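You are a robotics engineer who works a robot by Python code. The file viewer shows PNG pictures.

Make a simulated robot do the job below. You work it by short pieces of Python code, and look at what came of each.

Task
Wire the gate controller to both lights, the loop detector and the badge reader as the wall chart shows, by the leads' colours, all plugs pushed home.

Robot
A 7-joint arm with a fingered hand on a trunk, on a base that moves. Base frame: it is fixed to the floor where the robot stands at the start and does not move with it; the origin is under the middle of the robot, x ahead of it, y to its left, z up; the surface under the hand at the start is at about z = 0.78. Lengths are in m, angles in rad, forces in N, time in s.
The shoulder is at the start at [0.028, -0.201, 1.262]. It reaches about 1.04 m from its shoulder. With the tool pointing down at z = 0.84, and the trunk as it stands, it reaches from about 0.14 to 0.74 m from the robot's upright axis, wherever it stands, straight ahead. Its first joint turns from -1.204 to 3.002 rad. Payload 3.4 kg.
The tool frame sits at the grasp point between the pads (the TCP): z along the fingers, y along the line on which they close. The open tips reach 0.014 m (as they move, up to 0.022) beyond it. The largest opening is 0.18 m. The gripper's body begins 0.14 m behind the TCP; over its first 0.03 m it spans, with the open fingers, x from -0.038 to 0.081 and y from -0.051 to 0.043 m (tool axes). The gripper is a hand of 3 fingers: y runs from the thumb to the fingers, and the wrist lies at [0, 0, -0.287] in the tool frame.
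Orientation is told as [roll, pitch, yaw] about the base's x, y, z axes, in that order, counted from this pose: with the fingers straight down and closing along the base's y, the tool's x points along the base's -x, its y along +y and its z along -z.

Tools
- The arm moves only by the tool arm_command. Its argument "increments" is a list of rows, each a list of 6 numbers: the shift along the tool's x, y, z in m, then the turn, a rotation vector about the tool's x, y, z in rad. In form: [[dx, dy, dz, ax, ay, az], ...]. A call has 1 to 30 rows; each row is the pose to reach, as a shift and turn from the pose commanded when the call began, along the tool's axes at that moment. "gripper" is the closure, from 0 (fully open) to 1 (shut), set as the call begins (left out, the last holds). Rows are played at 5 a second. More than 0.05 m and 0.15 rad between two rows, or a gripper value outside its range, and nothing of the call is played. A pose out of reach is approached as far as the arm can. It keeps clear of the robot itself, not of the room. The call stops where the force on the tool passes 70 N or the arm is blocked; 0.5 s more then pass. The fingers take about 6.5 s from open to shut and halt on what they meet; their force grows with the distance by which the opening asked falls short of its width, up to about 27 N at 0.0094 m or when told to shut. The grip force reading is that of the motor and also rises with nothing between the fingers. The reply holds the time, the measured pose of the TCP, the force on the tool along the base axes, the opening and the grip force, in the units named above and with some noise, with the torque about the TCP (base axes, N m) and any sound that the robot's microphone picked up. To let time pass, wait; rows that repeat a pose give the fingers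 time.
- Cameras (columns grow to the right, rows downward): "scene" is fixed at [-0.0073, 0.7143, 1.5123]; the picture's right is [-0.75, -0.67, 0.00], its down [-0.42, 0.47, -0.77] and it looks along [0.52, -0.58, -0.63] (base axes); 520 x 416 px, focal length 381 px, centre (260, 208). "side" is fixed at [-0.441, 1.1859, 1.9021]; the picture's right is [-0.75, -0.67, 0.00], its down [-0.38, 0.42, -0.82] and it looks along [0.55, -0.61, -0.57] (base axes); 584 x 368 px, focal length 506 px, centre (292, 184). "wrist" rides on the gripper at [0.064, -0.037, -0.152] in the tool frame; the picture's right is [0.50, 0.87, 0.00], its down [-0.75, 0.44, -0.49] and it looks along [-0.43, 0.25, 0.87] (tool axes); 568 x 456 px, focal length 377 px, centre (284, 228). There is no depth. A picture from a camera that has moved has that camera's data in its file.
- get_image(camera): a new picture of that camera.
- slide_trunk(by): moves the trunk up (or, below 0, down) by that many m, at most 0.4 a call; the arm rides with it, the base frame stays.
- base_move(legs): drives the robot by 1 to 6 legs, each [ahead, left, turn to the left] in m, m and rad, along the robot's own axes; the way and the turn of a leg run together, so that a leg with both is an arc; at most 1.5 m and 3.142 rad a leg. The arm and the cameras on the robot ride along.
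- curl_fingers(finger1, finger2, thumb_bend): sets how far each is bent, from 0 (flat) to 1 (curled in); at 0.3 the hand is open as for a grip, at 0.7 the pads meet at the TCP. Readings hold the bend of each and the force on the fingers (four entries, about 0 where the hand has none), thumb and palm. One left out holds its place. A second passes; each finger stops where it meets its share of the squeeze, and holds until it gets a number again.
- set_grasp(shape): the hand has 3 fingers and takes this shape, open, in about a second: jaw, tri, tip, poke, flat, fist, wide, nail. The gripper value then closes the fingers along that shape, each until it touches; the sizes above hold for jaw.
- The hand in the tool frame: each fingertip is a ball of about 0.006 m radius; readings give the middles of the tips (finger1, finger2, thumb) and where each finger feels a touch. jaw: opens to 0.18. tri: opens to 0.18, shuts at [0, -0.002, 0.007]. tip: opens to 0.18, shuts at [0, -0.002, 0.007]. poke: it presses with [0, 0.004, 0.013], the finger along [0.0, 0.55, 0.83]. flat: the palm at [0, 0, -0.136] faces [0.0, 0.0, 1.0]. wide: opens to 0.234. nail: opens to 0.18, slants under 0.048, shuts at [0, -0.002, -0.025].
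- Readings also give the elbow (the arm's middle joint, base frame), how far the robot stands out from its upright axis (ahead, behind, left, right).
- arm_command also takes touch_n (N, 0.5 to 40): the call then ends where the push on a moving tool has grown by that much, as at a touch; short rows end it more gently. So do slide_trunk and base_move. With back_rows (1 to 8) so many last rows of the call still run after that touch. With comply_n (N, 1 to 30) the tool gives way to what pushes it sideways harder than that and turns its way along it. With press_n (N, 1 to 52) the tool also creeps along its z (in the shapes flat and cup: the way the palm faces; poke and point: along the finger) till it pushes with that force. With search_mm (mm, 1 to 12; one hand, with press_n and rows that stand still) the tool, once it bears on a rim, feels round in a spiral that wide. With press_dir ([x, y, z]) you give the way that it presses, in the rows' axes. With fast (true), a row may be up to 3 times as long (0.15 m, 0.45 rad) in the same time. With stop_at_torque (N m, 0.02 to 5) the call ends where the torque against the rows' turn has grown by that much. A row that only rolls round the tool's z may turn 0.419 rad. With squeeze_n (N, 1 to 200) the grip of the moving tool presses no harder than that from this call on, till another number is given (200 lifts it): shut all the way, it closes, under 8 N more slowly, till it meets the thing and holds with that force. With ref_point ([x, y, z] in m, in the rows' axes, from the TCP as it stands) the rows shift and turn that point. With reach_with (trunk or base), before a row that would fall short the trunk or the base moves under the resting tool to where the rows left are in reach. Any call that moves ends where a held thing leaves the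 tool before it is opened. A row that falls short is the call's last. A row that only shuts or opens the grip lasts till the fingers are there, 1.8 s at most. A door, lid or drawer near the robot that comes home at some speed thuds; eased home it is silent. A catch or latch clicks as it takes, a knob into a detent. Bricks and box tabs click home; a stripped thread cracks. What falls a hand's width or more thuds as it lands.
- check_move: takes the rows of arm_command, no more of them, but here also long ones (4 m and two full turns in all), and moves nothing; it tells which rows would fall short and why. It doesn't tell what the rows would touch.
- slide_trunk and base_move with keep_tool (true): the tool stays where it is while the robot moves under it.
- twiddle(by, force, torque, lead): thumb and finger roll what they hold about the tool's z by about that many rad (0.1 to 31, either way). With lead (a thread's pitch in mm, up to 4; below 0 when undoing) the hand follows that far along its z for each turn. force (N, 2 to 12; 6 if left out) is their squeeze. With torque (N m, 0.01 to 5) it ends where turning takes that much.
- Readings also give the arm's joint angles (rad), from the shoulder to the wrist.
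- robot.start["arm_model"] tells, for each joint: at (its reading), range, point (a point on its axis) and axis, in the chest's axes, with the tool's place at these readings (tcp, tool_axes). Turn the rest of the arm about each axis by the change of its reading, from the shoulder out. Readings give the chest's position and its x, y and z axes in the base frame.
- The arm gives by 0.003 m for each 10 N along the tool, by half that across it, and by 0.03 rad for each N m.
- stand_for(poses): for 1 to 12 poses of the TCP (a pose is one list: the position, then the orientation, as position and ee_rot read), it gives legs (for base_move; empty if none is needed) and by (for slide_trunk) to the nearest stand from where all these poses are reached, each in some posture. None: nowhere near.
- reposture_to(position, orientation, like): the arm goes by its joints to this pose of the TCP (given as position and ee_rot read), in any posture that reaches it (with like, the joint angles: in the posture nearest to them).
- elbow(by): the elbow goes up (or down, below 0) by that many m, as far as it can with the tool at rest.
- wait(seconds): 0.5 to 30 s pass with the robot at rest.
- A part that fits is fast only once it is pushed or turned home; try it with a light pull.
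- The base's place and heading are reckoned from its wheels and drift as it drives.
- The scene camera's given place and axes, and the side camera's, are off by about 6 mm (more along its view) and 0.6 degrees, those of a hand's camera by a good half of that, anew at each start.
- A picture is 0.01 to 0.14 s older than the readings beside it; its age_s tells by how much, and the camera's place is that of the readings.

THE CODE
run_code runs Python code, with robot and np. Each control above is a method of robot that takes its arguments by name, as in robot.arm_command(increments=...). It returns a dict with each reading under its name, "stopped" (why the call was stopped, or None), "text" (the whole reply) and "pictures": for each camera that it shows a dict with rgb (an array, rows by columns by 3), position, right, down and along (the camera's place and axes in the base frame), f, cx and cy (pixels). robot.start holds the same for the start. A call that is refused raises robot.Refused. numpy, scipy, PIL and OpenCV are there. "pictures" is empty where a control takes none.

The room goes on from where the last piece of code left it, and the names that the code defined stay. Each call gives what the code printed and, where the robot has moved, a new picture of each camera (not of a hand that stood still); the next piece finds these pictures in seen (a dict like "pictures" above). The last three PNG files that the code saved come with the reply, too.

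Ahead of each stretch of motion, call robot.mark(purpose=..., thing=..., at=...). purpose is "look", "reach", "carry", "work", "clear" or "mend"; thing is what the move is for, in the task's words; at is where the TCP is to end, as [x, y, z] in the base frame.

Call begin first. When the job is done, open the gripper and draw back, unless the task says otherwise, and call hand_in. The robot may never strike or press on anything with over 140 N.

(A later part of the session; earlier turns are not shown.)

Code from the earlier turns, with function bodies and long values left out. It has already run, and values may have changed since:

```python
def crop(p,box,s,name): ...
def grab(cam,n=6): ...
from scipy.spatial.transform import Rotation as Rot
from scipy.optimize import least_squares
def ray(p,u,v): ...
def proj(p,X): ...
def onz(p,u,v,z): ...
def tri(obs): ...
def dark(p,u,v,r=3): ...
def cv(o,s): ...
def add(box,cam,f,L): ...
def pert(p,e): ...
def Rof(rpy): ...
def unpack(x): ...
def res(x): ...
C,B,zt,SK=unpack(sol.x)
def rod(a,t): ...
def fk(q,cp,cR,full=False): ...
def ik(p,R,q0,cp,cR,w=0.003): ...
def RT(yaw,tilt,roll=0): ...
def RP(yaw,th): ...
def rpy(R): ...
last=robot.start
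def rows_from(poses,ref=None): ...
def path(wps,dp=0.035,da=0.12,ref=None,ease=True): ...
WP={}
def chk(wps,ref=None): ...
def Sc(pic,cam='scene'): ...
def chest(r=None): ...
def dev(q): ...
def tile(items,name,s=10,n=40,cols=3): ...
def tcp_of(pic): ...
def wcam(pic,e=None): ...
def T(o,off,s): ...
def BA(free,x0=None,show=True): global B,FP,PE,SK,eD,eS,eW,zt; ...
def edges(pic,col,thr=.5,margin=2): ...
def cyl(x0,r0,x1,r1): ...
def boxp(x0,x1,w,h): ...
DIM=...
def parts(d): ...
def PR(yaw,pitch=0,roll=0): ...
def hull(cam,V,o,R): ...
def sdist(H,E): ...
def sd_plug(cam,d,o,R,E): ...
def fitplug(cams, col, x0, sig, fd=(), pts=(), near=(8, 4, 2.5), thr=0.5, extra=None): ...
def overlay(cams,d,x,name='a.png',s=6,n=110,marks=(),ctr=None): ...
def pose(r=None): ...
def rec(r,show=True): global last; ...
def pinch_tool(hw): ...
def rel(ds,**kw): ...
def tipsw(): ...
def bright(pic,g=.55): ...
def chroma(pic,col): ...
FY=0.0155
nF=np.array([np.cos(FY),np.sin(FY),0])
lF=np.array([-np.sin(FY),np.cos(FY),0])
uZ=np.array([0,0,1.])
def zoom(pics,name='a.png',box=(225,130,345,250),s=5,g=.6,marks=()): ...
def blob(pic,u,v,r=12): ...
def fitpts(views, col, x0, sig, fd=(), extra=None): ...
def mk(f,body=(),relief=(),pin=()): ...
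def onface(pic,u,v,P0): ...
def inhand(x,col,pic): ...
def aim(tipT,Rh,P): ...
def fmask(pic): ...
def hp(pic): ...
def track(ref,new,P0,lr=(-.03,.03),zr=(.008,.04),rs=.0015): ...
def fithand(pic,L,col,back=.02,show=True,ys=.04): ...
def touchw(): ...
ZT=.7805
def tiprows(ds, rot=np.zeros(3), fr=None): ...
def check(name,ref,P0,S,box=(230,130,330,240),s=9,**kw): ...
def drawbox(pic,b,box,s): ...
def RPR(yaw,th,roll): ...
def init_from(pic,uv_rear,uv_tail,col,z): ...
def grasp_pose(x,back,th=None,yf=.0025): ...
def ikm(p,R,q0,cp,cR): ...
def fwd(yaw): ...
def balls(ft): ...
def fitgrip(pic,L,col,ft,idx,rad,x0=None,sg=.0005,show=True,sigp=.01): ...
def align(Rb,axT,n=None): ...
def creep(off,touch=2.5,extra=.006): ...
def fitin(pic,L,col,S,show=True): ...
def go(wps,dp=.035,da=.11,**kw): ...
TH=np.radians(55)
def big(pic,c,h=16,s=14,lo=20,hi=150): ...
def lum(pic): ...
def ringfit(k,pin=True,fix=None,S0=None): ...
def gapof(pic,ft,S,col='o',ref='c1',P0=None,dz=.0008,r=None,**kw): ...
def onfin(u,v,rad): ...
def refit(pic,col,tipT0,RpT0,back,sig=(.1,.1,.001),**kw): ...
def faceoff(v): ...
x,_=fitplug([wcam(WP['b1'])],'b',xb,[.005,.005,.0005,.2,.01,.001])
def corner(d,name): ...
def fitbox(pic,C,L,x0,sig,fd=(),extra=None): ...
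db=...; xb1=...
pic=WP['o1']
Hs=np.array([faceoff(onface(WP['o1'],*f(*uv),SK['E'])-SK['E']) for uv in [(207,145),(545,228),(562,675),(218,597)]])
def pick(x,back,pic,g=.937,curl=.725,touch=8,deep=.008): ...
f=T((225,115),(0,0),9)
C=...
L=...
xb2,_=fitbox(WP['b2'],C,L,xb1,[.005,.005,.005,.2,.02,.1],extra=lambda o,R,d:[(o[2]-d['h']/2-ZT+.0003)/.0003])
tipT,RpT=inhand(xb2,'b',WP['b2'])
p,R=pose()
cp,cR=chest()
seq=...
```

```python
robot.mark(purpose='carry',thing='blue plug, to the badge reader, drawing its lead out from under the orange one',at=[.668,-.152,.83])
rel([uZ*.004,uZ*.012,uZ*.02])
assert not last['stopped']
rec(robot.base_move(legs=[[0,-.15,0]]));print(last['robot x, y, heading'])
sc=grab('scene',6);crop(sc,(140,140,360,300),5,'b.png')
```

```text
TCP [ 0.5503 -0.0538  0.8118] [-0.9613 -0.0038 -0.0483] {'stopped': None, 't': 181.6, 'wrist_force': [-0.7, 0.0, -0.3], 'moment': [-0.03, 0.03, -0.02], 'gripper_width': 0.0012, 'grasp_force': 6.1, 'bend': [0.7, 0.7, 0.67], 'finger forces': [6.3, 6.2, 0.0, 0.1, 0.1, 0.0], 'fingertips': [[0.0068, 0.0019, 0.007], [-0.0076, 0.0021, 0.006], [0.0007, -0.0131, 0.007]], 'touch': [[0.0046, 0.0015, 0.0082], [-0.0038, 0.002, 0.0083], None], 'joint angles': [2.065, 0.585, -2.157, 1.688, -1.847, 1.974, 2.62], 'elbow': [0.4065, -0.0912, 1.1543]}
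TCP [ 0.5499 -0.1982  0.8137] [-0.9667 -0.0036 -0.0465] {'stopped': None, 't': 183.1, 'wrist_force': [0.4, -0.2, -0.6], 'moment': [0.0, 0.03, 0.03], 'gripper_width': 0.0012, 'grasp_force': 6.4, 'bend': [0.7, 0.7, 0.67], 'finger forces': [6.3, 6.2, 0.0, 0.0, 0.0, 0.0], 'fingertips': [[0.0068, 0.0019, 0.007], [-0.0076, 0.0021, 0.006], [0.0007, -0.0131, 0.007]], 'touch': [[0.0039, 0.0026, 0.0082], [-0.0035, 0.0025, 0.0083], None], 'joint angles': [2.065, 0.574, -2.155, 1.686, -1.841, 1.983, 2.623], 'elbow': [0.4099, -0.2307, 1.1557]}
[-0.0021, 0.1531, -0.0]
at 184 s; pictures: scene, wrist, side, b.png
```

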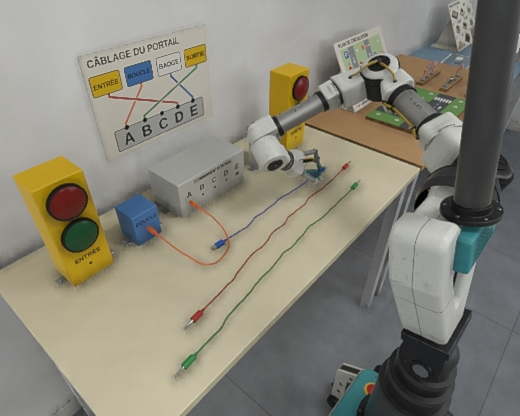

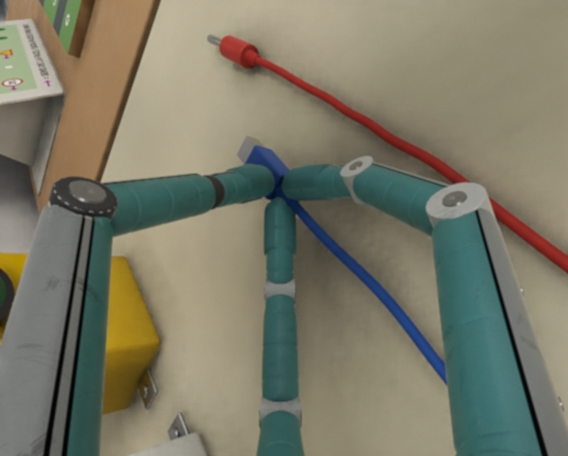

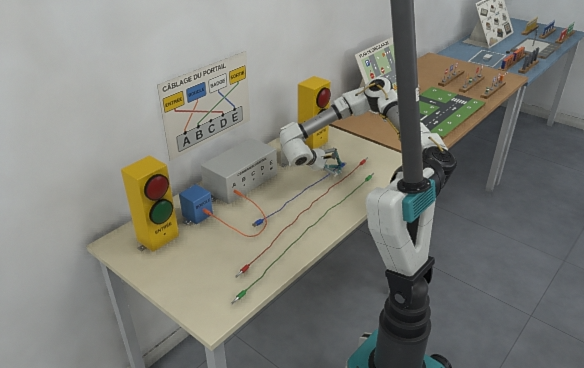

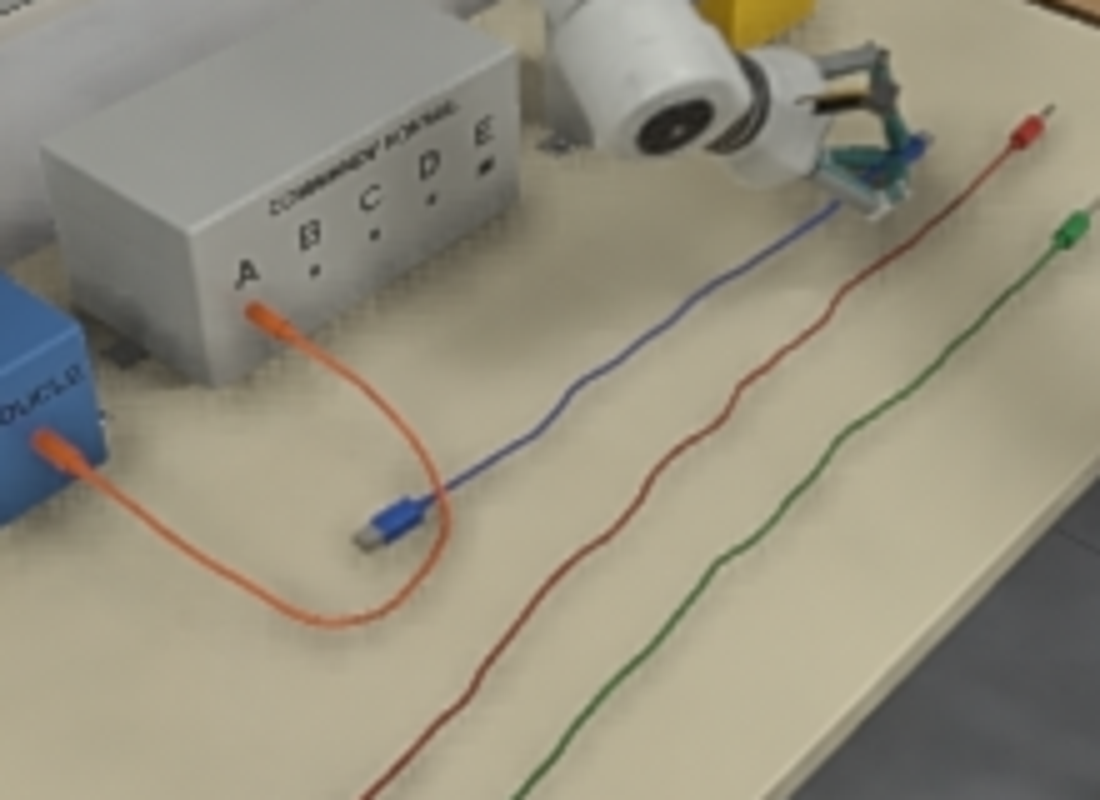

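```python
WP['b3']=grab('wrist',10)
Rs_=RP(FY,TH);tgt=SK['BAD']-nF*.016-Rs_@tipT
r=go([(np.array([.59,-.285,.82]),RP(-1.2,TH)),(np.array([.635,-.285,.828]),RP(-.6,TH)),(np.array([.648,-.22,.83]),RP(-.12,TH)),(tgt-nF*.012,Rs_),(tgt,Rs_)],dp=.018,da=.085)
WP['b4']=grab('wrist',20)
zoom([WP['b4']],box=(195,85,325,215),s=8,g=.6,marks=[SK['BAD'],last['p']+last['R']@tipT])
```

```text
TCP [ 0.6635 -0.1516  0.8291] [-0.9571  0.0005  1.5866] {'stopped': None, 't': 188.9, 'wrist_force': [0.0, -0.4, -0.7], 'moment': [-0.01, 0.01, 0.02], 'gripper_width': 0.0012, 'grasp_force': 6.2, 'bend': [0.7, 0.7, 0.67], 'finger forces': [6.2, 6.2, 0.1, 0.1, 0.0, 0.0], 'fingertips': [[0.0068, 0.0019, 0.007], [-0.0076, 0.0021, 0.006], [0.0007, -0.0131, 0.007]], 'touch': [[0.0031, 0.0023, 0.0081], [-0.0031, 0.0018, 0.0076], None], 'joint angles': [2.178, 1.302, -2.098, 2.176, -2.484, 0.876, 1.253], 'elbow': [0.2046, -0.4092, 1.1127]}
at 189 s; pictures: scene, wrist, side, a.png
```

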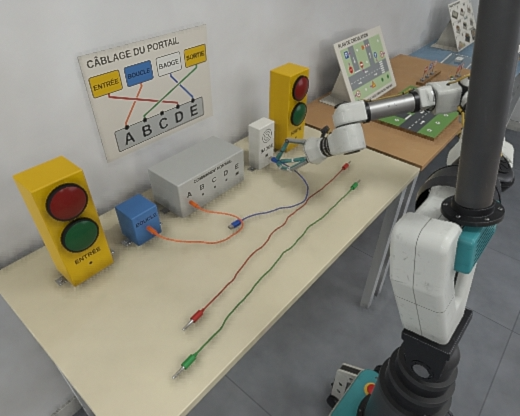

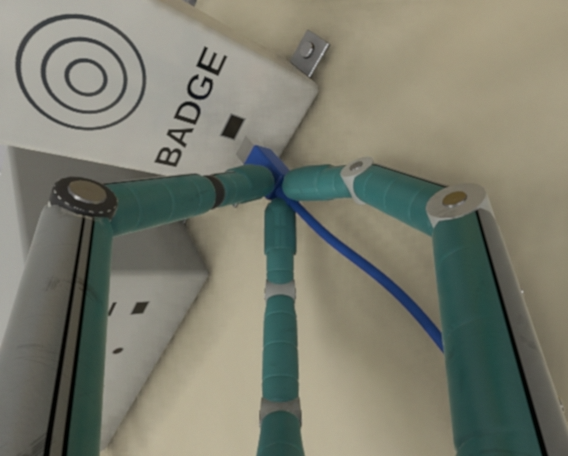

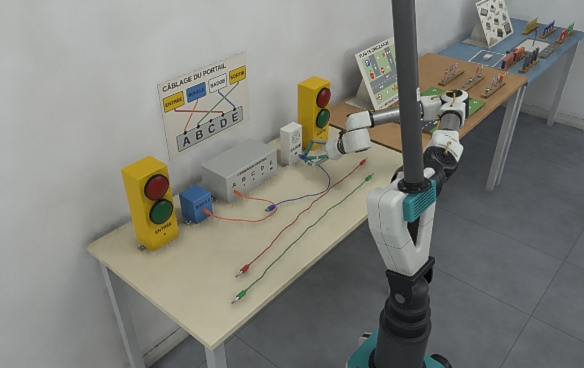

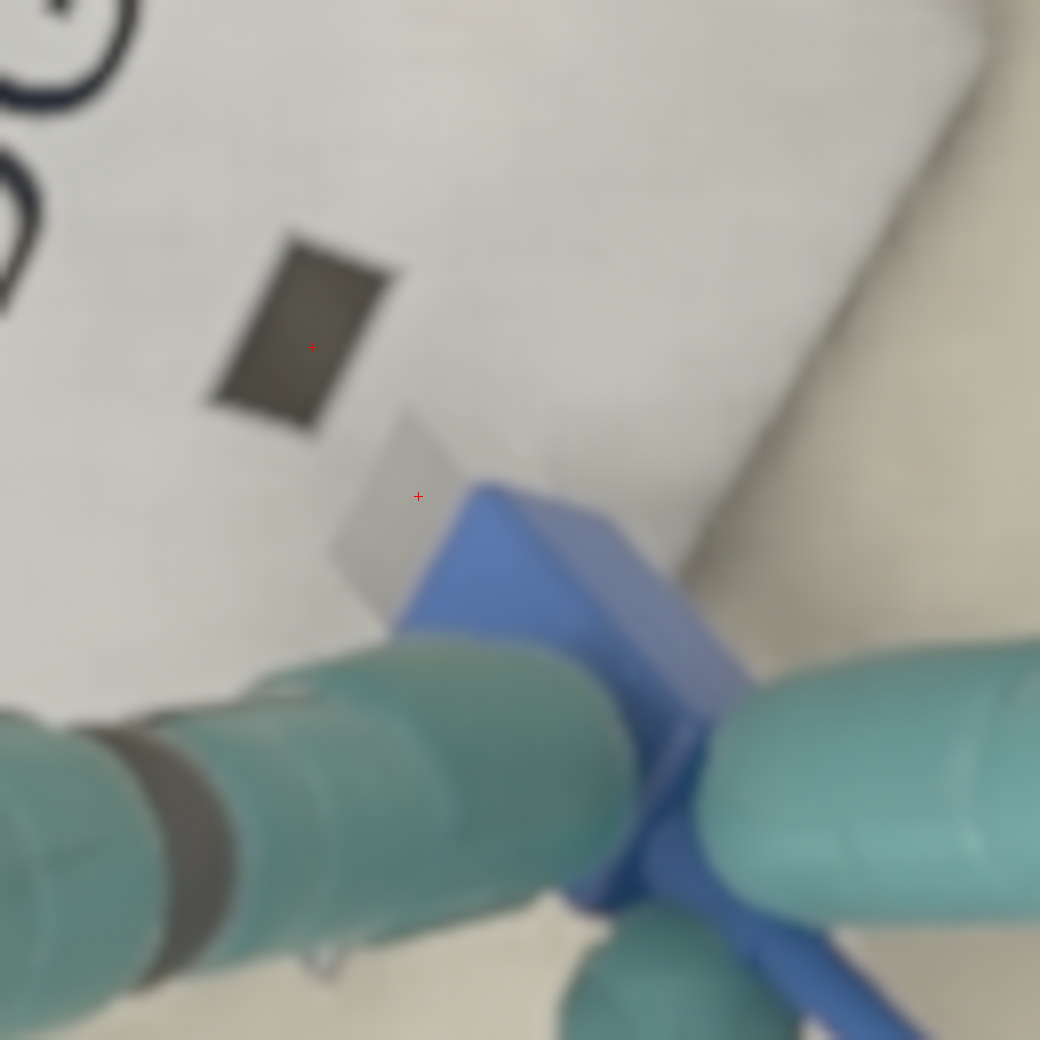

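```python
sc=grab('scene',12);crop(sc,(140,160,320,270),6,'b.png');crop(sc,(205,200,265,250),16,'c.png')
f=T((195,85),(0,0),8)
C={k:np.array(f(*v)) for k,v in dict(bfrt=(483,481),brrt=(697,722),brlt=(573,903),bfrb=(606,514),nfrt=(407,407),nflt=(327,555)).items()}
L=mk(f,body=[(440,555),(400,628),(545,496),(670,588),(740,666),(600,912)],relief=[(745,958),(828,935)],pin=[(367,480),(362,598)])
def pivcon(pic,tipT0,RpT0,back,col):
    p,R=tcp_of(pic);piv=p+R@(tipT0-RpT0[:,0]*(DIM[col]['pl']+back));Rp=R@RpT0;y_,p_,r_=Rot.from_matrix(Rp).as_euler('ZYX')
    return np.r_[piv+Rp[:,0]*back,y_,-p_,r_],(lambda o,Q,d=None:(o-Q[:,0]*back-piv)/.0002)
x0,ex=pivcon(WP['b4'],tipT,RpT,.033,'b')
xb4,_=fitbox(WP['b4'],C,L,x0,[.005,.005,.005,.1,.1,.1],extra=ex)
overlay([wcam(WP['b4'])],DIM['b'],xb4,s=8,n=120)
tipT,RpT=inhand(xb4,'b',WP['b4'])
H=np.array([onface(WP['b4'],*f(*uv),SK['BAD']) for uv in [(289,232),(400,271),(315,436),(205,404)]]);print([faceoff(h-H.mean(0)) for h in H])
uv=blob(WP['b4'],232.7,127,r=18);skD=onface(WP['b4'],*uv,SK['BAD']);print(skD,H.mean(0))
p,R=tcp_of(WP['b4']);off=faceoff(p+R@tipT-skD);print(off,tipT)
for uv in [(965,105),(830,340),(690,565)]: print(faceoff(onz(wcam(WP['b4']),*f(*uv),ZT)-skD))
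for k,uv in [('E',(141,308)),('D',(118,350.5))]: print(k,faceoff(onface(WP['b4'],*blob(WP['b4'],*uv,r=10 if k=='E' else 7),SK[k])-SK[k]))
```

```text
fit [ 0.7013 -0.1508  0.8226  0.0196 -0.0068  0.0043] {} rms 0.35 sd [0.0002 0.0001 0.0002 0.0046 0.0057 0.0157]
[array([-0.    , -0.0066,  0.0048]), array([-0.    , -0.0067, -0.0046]), array([-0.    ,  0.0066, -0.0048]), array([-0.    ,  0.0067,  0.0046])]
[ 0.7294 -0.1522  0.8242] [ 0.7294 -0.1522  0.8241]
[-0.0171  0.0018 -0.0017] [-0.0002 -0.0227  0.0436]
[ 0.0009 -0.0329 -0.0437]
[ 0.0004 -0.013  -0.0437]
[ 0.0009  0.0081 -0.0437]
E [-0.     -0.0005  0.001 ]
D [-0.     -0.0005  0.0009]
at 189 s; pictures: b.png, c.png, a.png
```

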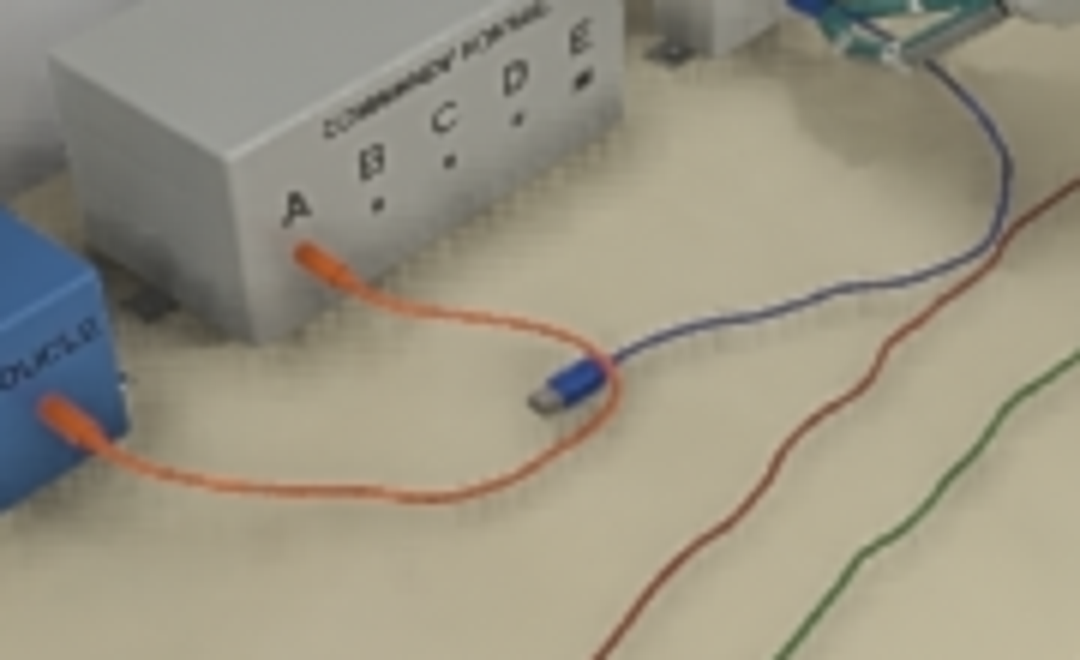

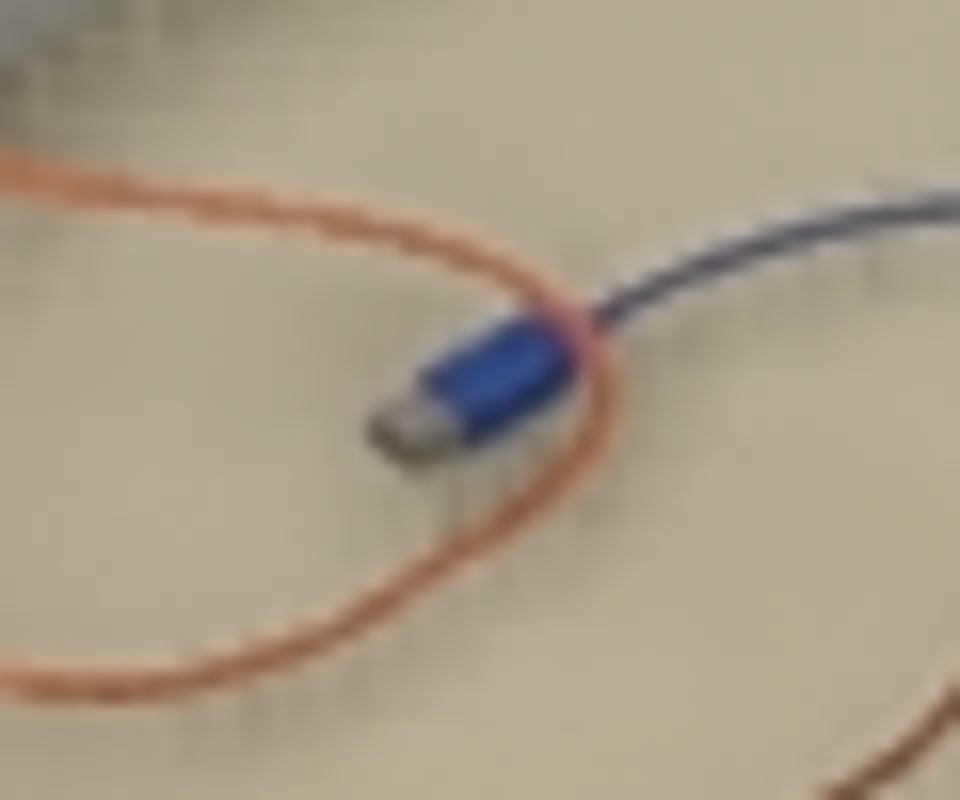

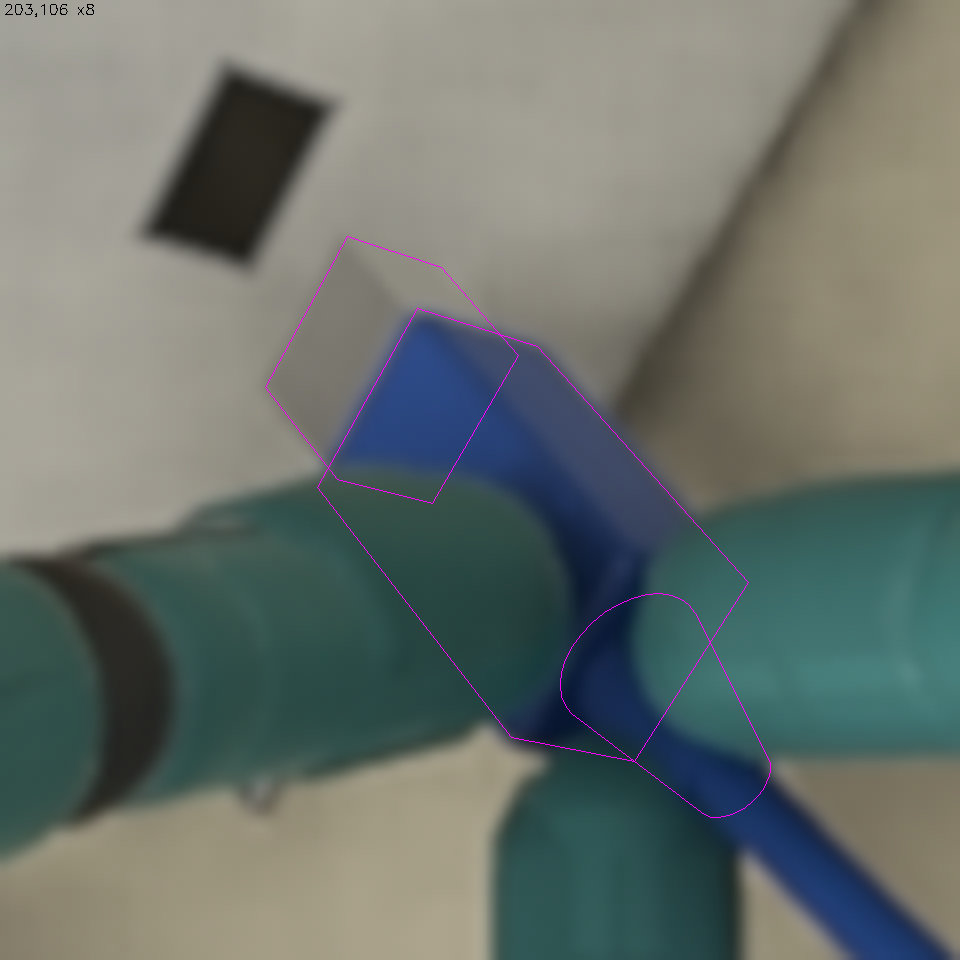

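```python
robot.mark(purpose='work',thing='blue plug into the badge reader (BADGE)',at=[.69,-.153,.831])
d=-lF*off[1]-uZ*off[2]+nF*(-off[0]-.004)
rel([d*s for s in (.3,.6,.85,1)])
kwD=dict(lr=(-.028,.028),zr=(.01,.085))
off=check('b5','b4',SK['BAD'],skD,box=(215,115,295,195),s=11,**kwD)
```

```text
TCP [ 0.6772 -0.1539  0.8314] [-0.9562  0.0004  1.5851] {'stopped': None, 't': 190.1, 'wrist_force': [-0.9, 0.5, 0.2], 'moment': [0.0, 0.03, -0.02], 'gripper_width': 0.0012, 'grasp_force': 6.3, 'bend': [0.7, 0.7, 0.67], 'finger forces': [6.2, 6.2, 0.1, 0.0, 0.0, 0.0], 'fingertips': [[0.0068, 0.0019, 0.007], [-0.0076, 0.0021, 0.006], [0.0007, -0.0131, 0.007]], 'touch': [[0.0028, 0.0017, 0.0081], [-0.0034, 0.0023, 0.0084], None], 'joint angles': [2.169, 1.279, -2.089, 2.135, -2.466, 0.857, 1.241], 'elbow': [0.212, -0.4083, 1.1178]}
tip-socket (in,left,up) if unslipped [-0.0043 -0.0003 -0.    ] e [-0.0008  0.0004 -0.0007  0.0002 -0.0011  0.0003] 0.08
at 190 s; pictures: scene, wrist, side, a.png
```

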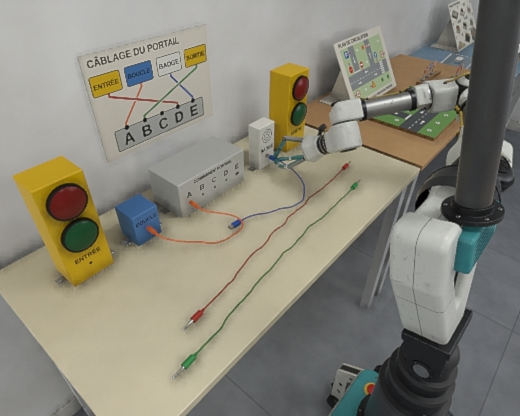

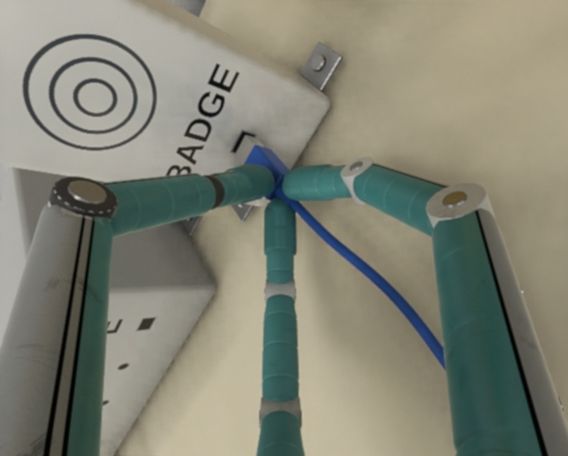

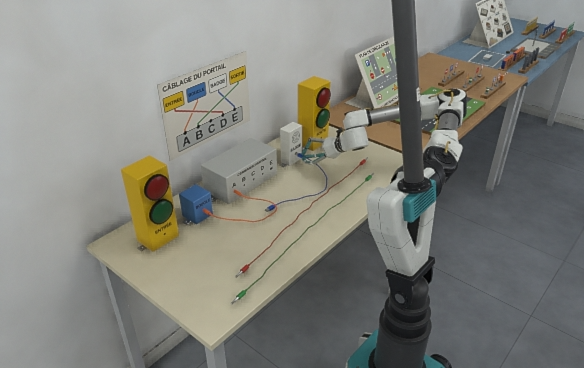

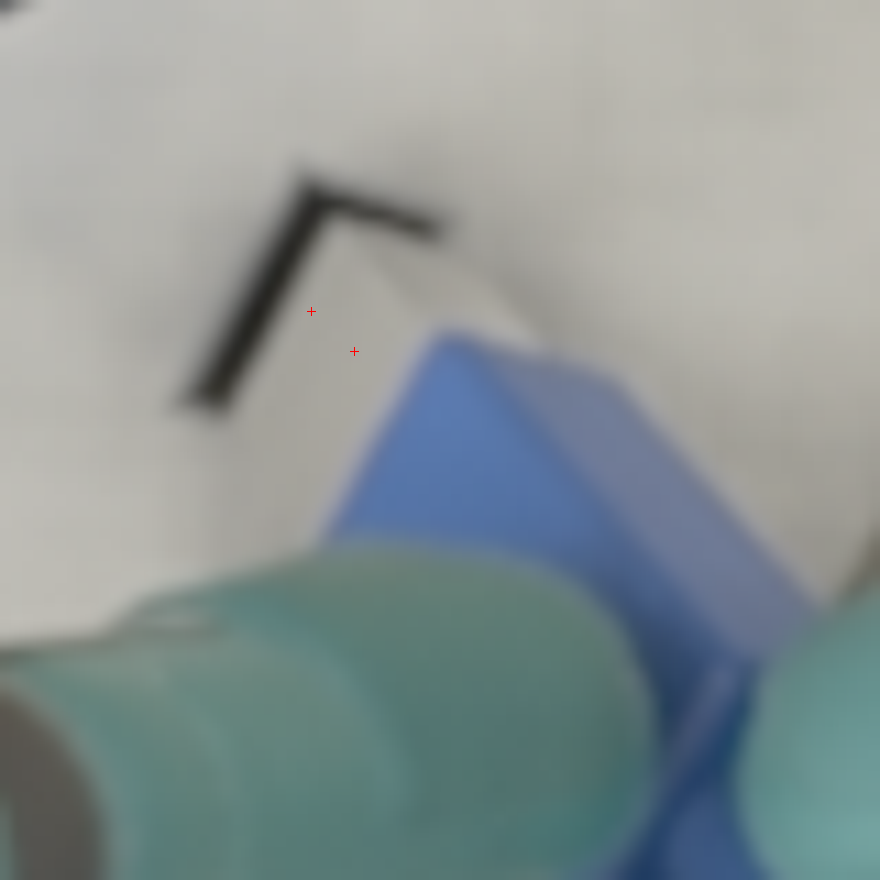

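```python
def fing(name,ref,P0,S,dz=0.,**kw):
    pic=WP[name];pt,e,_=track(WP[ref],pic,P0,**kw);p,R=tcp_of(pic);b=balls(last['fingertips']);v=faceoff(pt+R@(b[0]+b[1])/2-uZ*dz-S);print('fingers mid - socket',v,'pitch_up',round(v[2]/v[0],3),'yaw',round(v[1]/v[0],3));return v
fing('b5','b4',SK['BAD'],skD,**kwD)
lat=-lF*off[1]-uZ*off[2]
rel([lat+nF*s for s in (.0015,.003,.0045,.006,.0075)]+[lat+nF*.0095+uZ*.0005]*3)
off=check('b6','b4',SK['BAD'],skD,box=(215,115,295,195),s=11,**kwD);fing('b6','b4',SK['BAD'],skD,**kwD)
```

```text
fingers mid - socket [-0.0486 -0.0001 -0.    ] pitch_up 0.0 yaw 0.003
TCP [ 0.6843 -0.154   0.8315] [-0.955  -0.0002  1.5848] {'stopped': None, 't': 191.7, 'wrist_force': [-2.2, -0.2, -0.3], 'mean force': [-3.12, -0.3, 0.06], 'moment': [0.0, 0.03, 0.02], 'gripper_width': 0.0028, 'grasp_force': 7.0, 'bend': [0.69, 0.69, 0.67], 'finger forces': [6.8, 6.9, 0.0, 0.0, 0.0, 0.0], 'fingertips': [[0.0077, 0.0037, 0.0073], [-0.0084, 0.0038, 0.0067], [0.0007, -0.0131, 0.007]], 'touch': [[0.0045, 0.0043, 0.009], [-0.0042, 0.0045, 0.009], None], 'joint angles': [2.162, 1.26, -2.082, 2.108, -2.457, 0.846, 1.237], 'elbow': [0.2227, -0.4056, 1.117]}
tip-socket (in,left,up) if unslipped [ 0.0041 -0.0004  0.0007] e [ 0.0004  0.0005 -0.      0.0002 -0.0013  0.0012] 0.09
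fingers mid - socket [-0.0408 -0.0003 -0.001 ] pitch_up 0.024 yaw 0.007
at 192 s; pictures: scene, wrist, side, a.png
```

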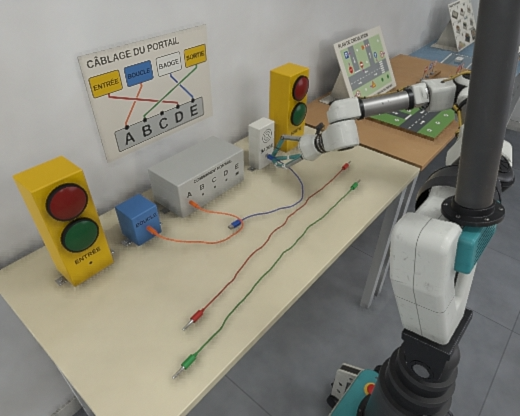

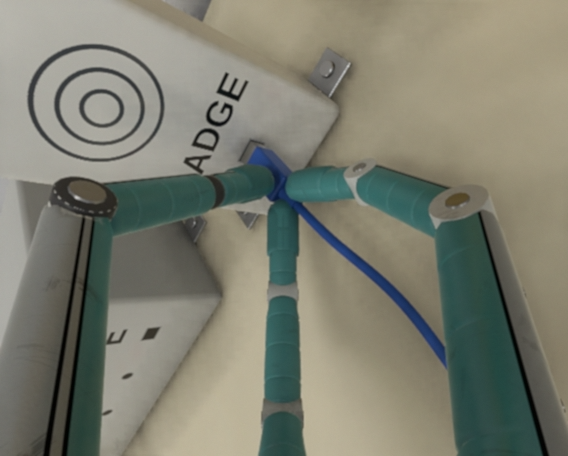

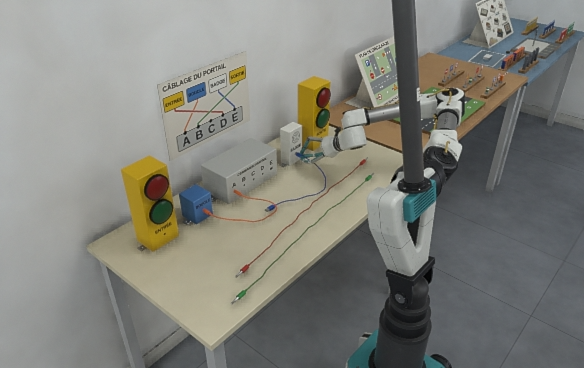

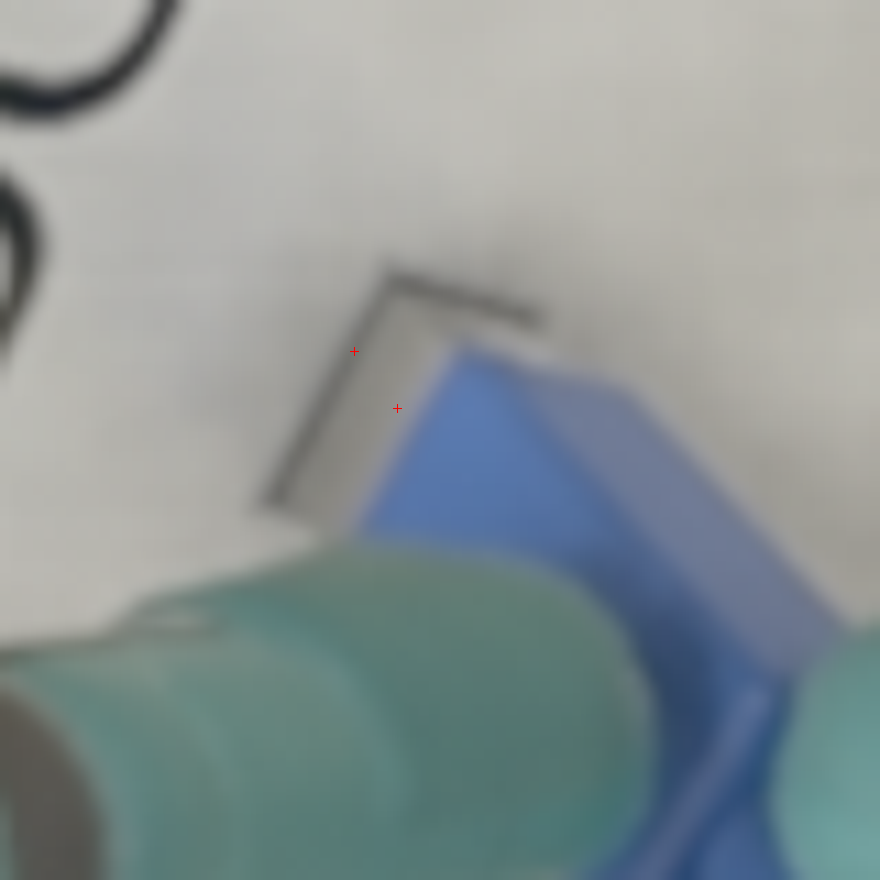

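```python
rel([nF*s+uZ*u-lF*l for s,u,l in [(.003,.0012,0),(.006,.002,0),(.009,.0026,0),(.012,.003,0),(.012,.003,0),(.012,.003,0)]])
off=check('b7','b4',SK['BAD'],skD,box=(225,125,305,205),s=11,**kwD);fing('b7','b4',SK['BAD'],skD,**kwD)
```

```text
TCP [ 0.6921 -0.1528  0.8335] [-0.9492 -0.0012  1.5846] {'stopped': None, 't': 193.2, 'wrist_force': [-9.6, -0.1, -0.4], 'mean force': [-12.26, -0.24, 0.58], 'moment': [-0.02, 0.09, -0.01], 'gripper_width': 0.0058, 'grasp_force': 8.6, 'bend': [0.69, 0.68, 0.67], 'finger forces': [8.7, 8.9, 0.1, 0.1, 0.0, 0.0], 'fingertips': [[0.0079, 0.0072, 0.0072], [-0.0079, 0.006, 0.0073], [0.0007, -0.0131, 0.007]], 'touch': [[0.0058, 0.0072, 0.0103], [-0.006, 0.0059, 0.0111], None], 'joint angles': [2.157, 1.232, -2.082, 2.068, -2.435, 0.834, 1.229], 'elbow': [0.2314, -0.4019, 1.1196], 'heard': 'snap'}
tip-socket (in,left,up) if unslipped [0.0132 0.0005 0.0023] e [ 0.0018  0.0003 -0.     -0.0005  0.0005  0.0004] 0.11
fingers mid - socket [-0.0331  0.0003 -0.0015] pitch_up 0.045 yaw -0.009
at 193 s; pictures: scene, wrist, side, a.png
```

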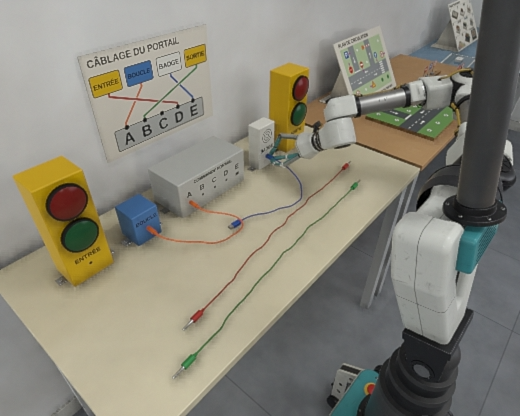

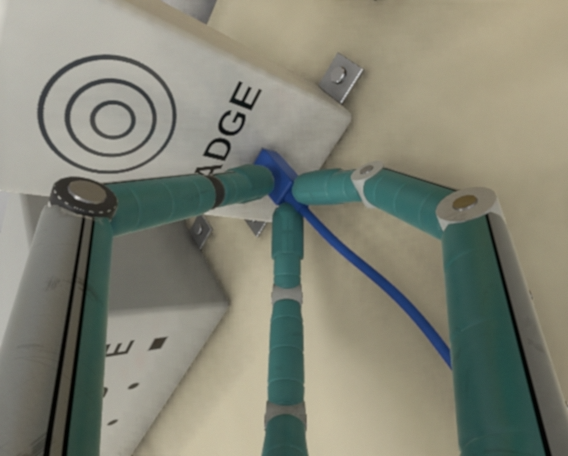

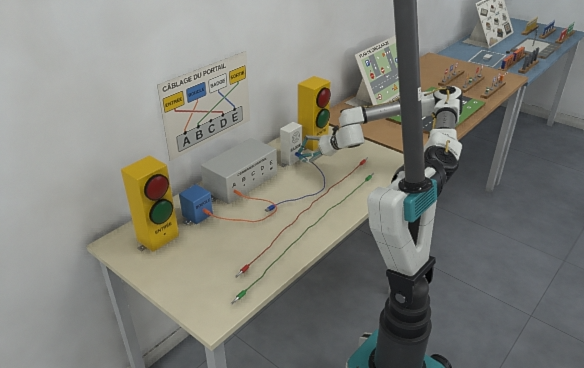

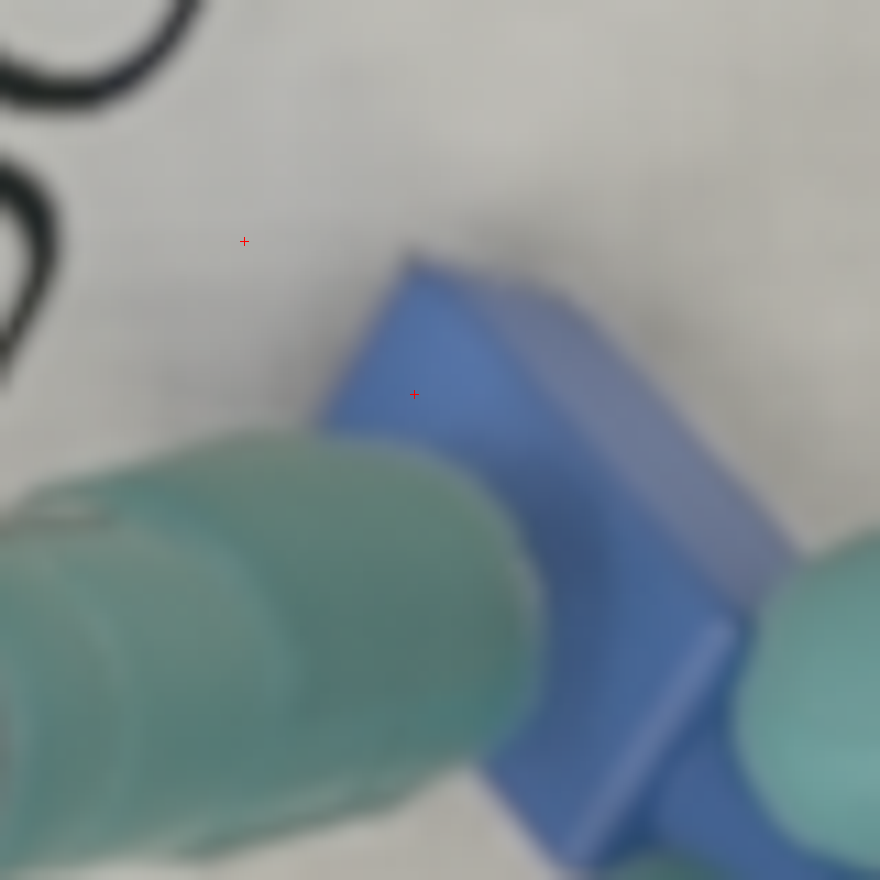

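```python
b_=-uZ*.0028-nF*.008
rel([nF*.004+uZ*.0008]*2+[b_*s for s in (0,.5,1)]+[b_-nF*.003]*3)
off=check('b8','b4',SK['BAD'],skD,box=(225,125,305,205),s=11,**kwD);fing('b8','b4',SK['BAD'],skD,**kwD)
sc=grab('scene',12);sd=grab('side',12);crop(sc,(140,160,320,270),6,'b.png');crop(sd,(190,150,350,250),6,'c.png')
```

```text
TCP [ 0.6899 -0.1521  0.8321] [-0.9581  0.0006  1.5869] {'stopped': None, 't': 194.9, 'wrist_force': [4.9, -0.4, -0.4], 'mean force': [3.81, 0.03, -1.25], 'moment': [0.02, -0.05, 0.01], 'gripper_width': 0.0017, 'grasp_force': 5.3, 'bend': [0.7, 0.7, 0.67], 'finger forces': [4.9, 4.9, 0.0, 0.0, 0.0, 0.0], 'fingertips': [[0.0071, 0.0017, 0.0064], [-0.007, 0.0026, 0.0059], [0.0007, -0.0131, 0.007]], 'touch': [[0.0029, 0.0025, 0.0075], [-0.0032, 0.0017, 0.0078], None], 'joint angles': [2.145, 1.251, -2.072, 2.094, -2.464, 0.841, 1.241], 'elbow': [0.2225, -0.4, 1.1198]}
tip-socket (in,left,up) if unslipped [0.0096 0.0001 0.0013] e [ 0.0003 -0.0008 -0.0001  0.0002 -0.0011  0.    ] 0.09
fingers mid - socket [-0.0351 -0.0003  0.0013] pitch_up -0.037 yaw 0.007
at 195 s; pictures: scene, wrist, side, a.png, b.png, c.png
```

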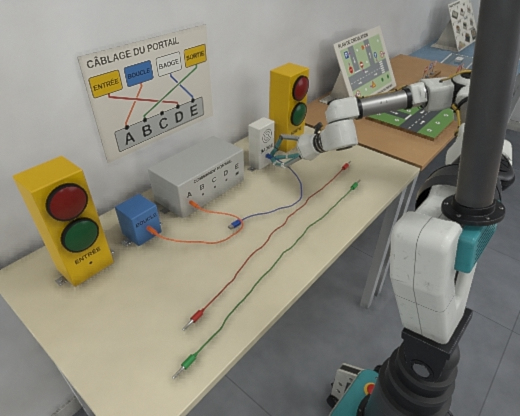

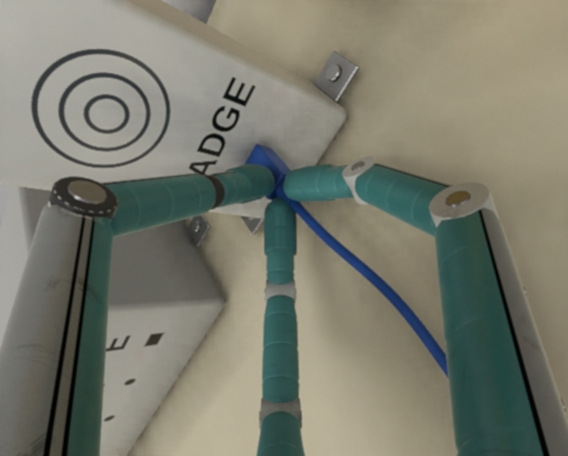

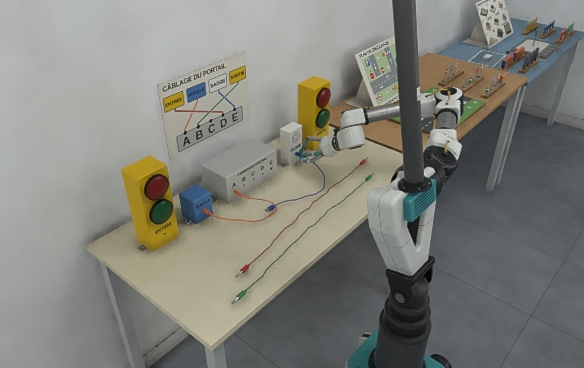

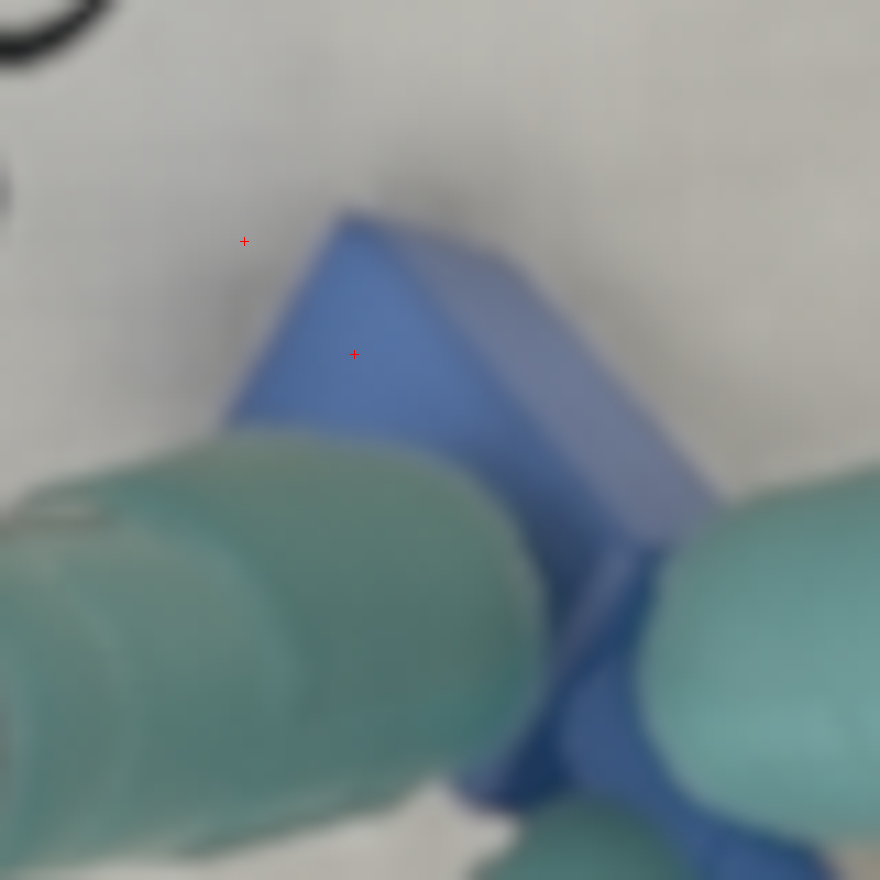

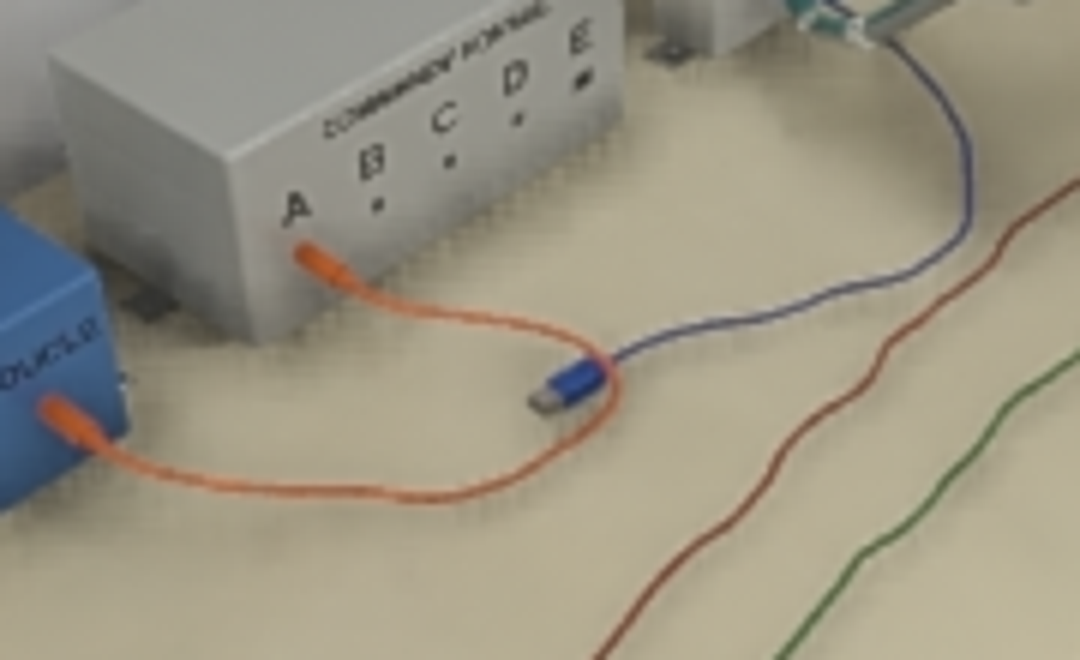

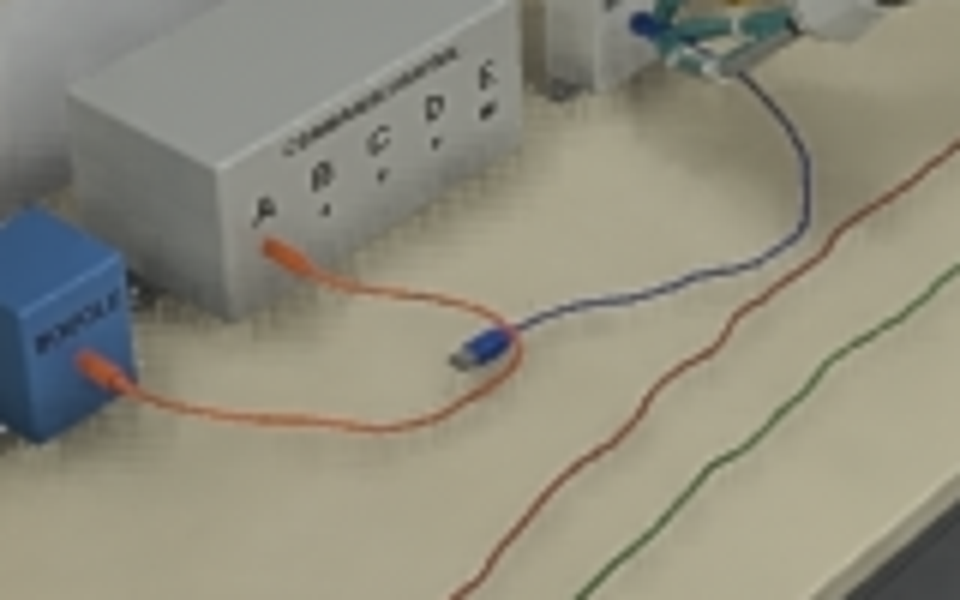

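```python
z=ZT+.005
a=onz(Sc(sc),140+578/6,160+381/6,z);print(a)
xl,_=fitplug([Sc(sc),Sc(sd,'side')],'b',np.r_[a+[0,.013,0],1.5,0,0],[.005,.005,.0003,.2,.01,.001],near=(3,2,1.5),pts=[(0,[.0109,0,0],140+533/6,160+407/6,.6)])
overlay([Sc(sc),Sc(sd,'side')],DIM['b'],xl,s=14,n=40)
pg,Rg=grasp_pose(xl,.040);print(pg,rpy(Rg))
p,R=pose()
W=[(p+uZ*.03-nF*.02,R),(np.array([.63,-.02,.875]),RP(.6,TH)),(pg-Rg[:,2]*.012+uZ*.03,Rg),(pg+uZ*.01,Rg)]
chk(W+[(pg,Rg)])
cp,cR=chest();q=np.array(last['joint angles'])
for w in path(W,dp=.04,da=.12):
    q,e=ik(*w,q,cp,cR);print(w[0],np.round(q,2),round(e,4))
```

```text
[0.5866 0.1472 0.7855]
fit [ 0.5868  0.1594  0.7855  1.4991 -0.0005 -0.    ] bias -0.39 {} n [32, 24] rms 0.35 sd [0.0007 0.0006 0.0003 0.0469 0.0099 0.001 ]
[0.584  0.1156 0.7973] [-0.9599  0.      3.0699]
4 every row is in reach
fingertips at the last pose, as now bent (base frame): [[0.589, 0.118, 0.791], [0.575, 0.119, 0.791], [0.582, 0.128, 0.803]]
[ 0.6776 -0.1524  0.8525] [ 2.19  1.3  -2.07  2.12 -2.41  0.85  1.18] 0.0
[ 0.6626 -0.1483  0.8654] [ 2.23  1.38 -2.08  2.14 -2.32  0.79  1.02] 0.0
[ 0.6527 -0.1265  0.8697] [ 2.24  1.41 -2.09  2.14 -2.21  0.7   0.85] 0.0
[ 0.645  -0.0934  0.8726] [ 2.25  1.39 -2.11  2.14 -2.12  0.62  0.72] 0.0
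[ 0.6385 -0.0572  0.8743] [ 2.25  1.35 -2.13  2.13 -2.02  0.55  0.59] 0.0
[ 0.6319 -0.0265  0.875 ] [ 2.24  1.32 -2.15  2.1  -1.87  0.47  0.4 ] 0.0
[ 0.6246 -0.0052  0.8747] [ 2.2   1.31 -2.16  2.06 -1.64  0.41  0.09] 0.0001
[0.6165 0.0139 0.8732] [ 2.11  1.3  -2.11  2.03 -1.38  0.39 -0.25] 0.0001
[0.6081 0.0317 0.8703] [ 2.    1.29 -2.03  2.   -1.16  0.41 -0.55] 0.0001
[0.6002 0.0484 0.866 ] [ 1.91  1.26 -1.96  1.97 -0.99  0.46 -0.8 ] 0.0
[0.5932 0.0643 0.86  ] [ 1.83  1.22 -1.9   1.93 -0.87  0.52 -0.99] 0.0
[0.5877 0.0795 0.8524] [ 1.77  1.17 -1.86  1.87 -0.78  0.6  -1.14] 0.0
[0.5842 0.0943 0.843 ] [ 1.72  1.11 -1.83  1.81 -0.71  0.69 -1.28] 0.0
[0.5834 0.1089 0.8289] [ 1.69  1.04 -1.81  1.74 -0.67  0.75 -1.37] 0.0
[0.584  0.1156 0.8073] [ 1.65  1.02 -1.82  1.72 -0.67  0.72 -1.4 ] 0.0
at 195 s; pictures: scene, wrist, side, a.png
```

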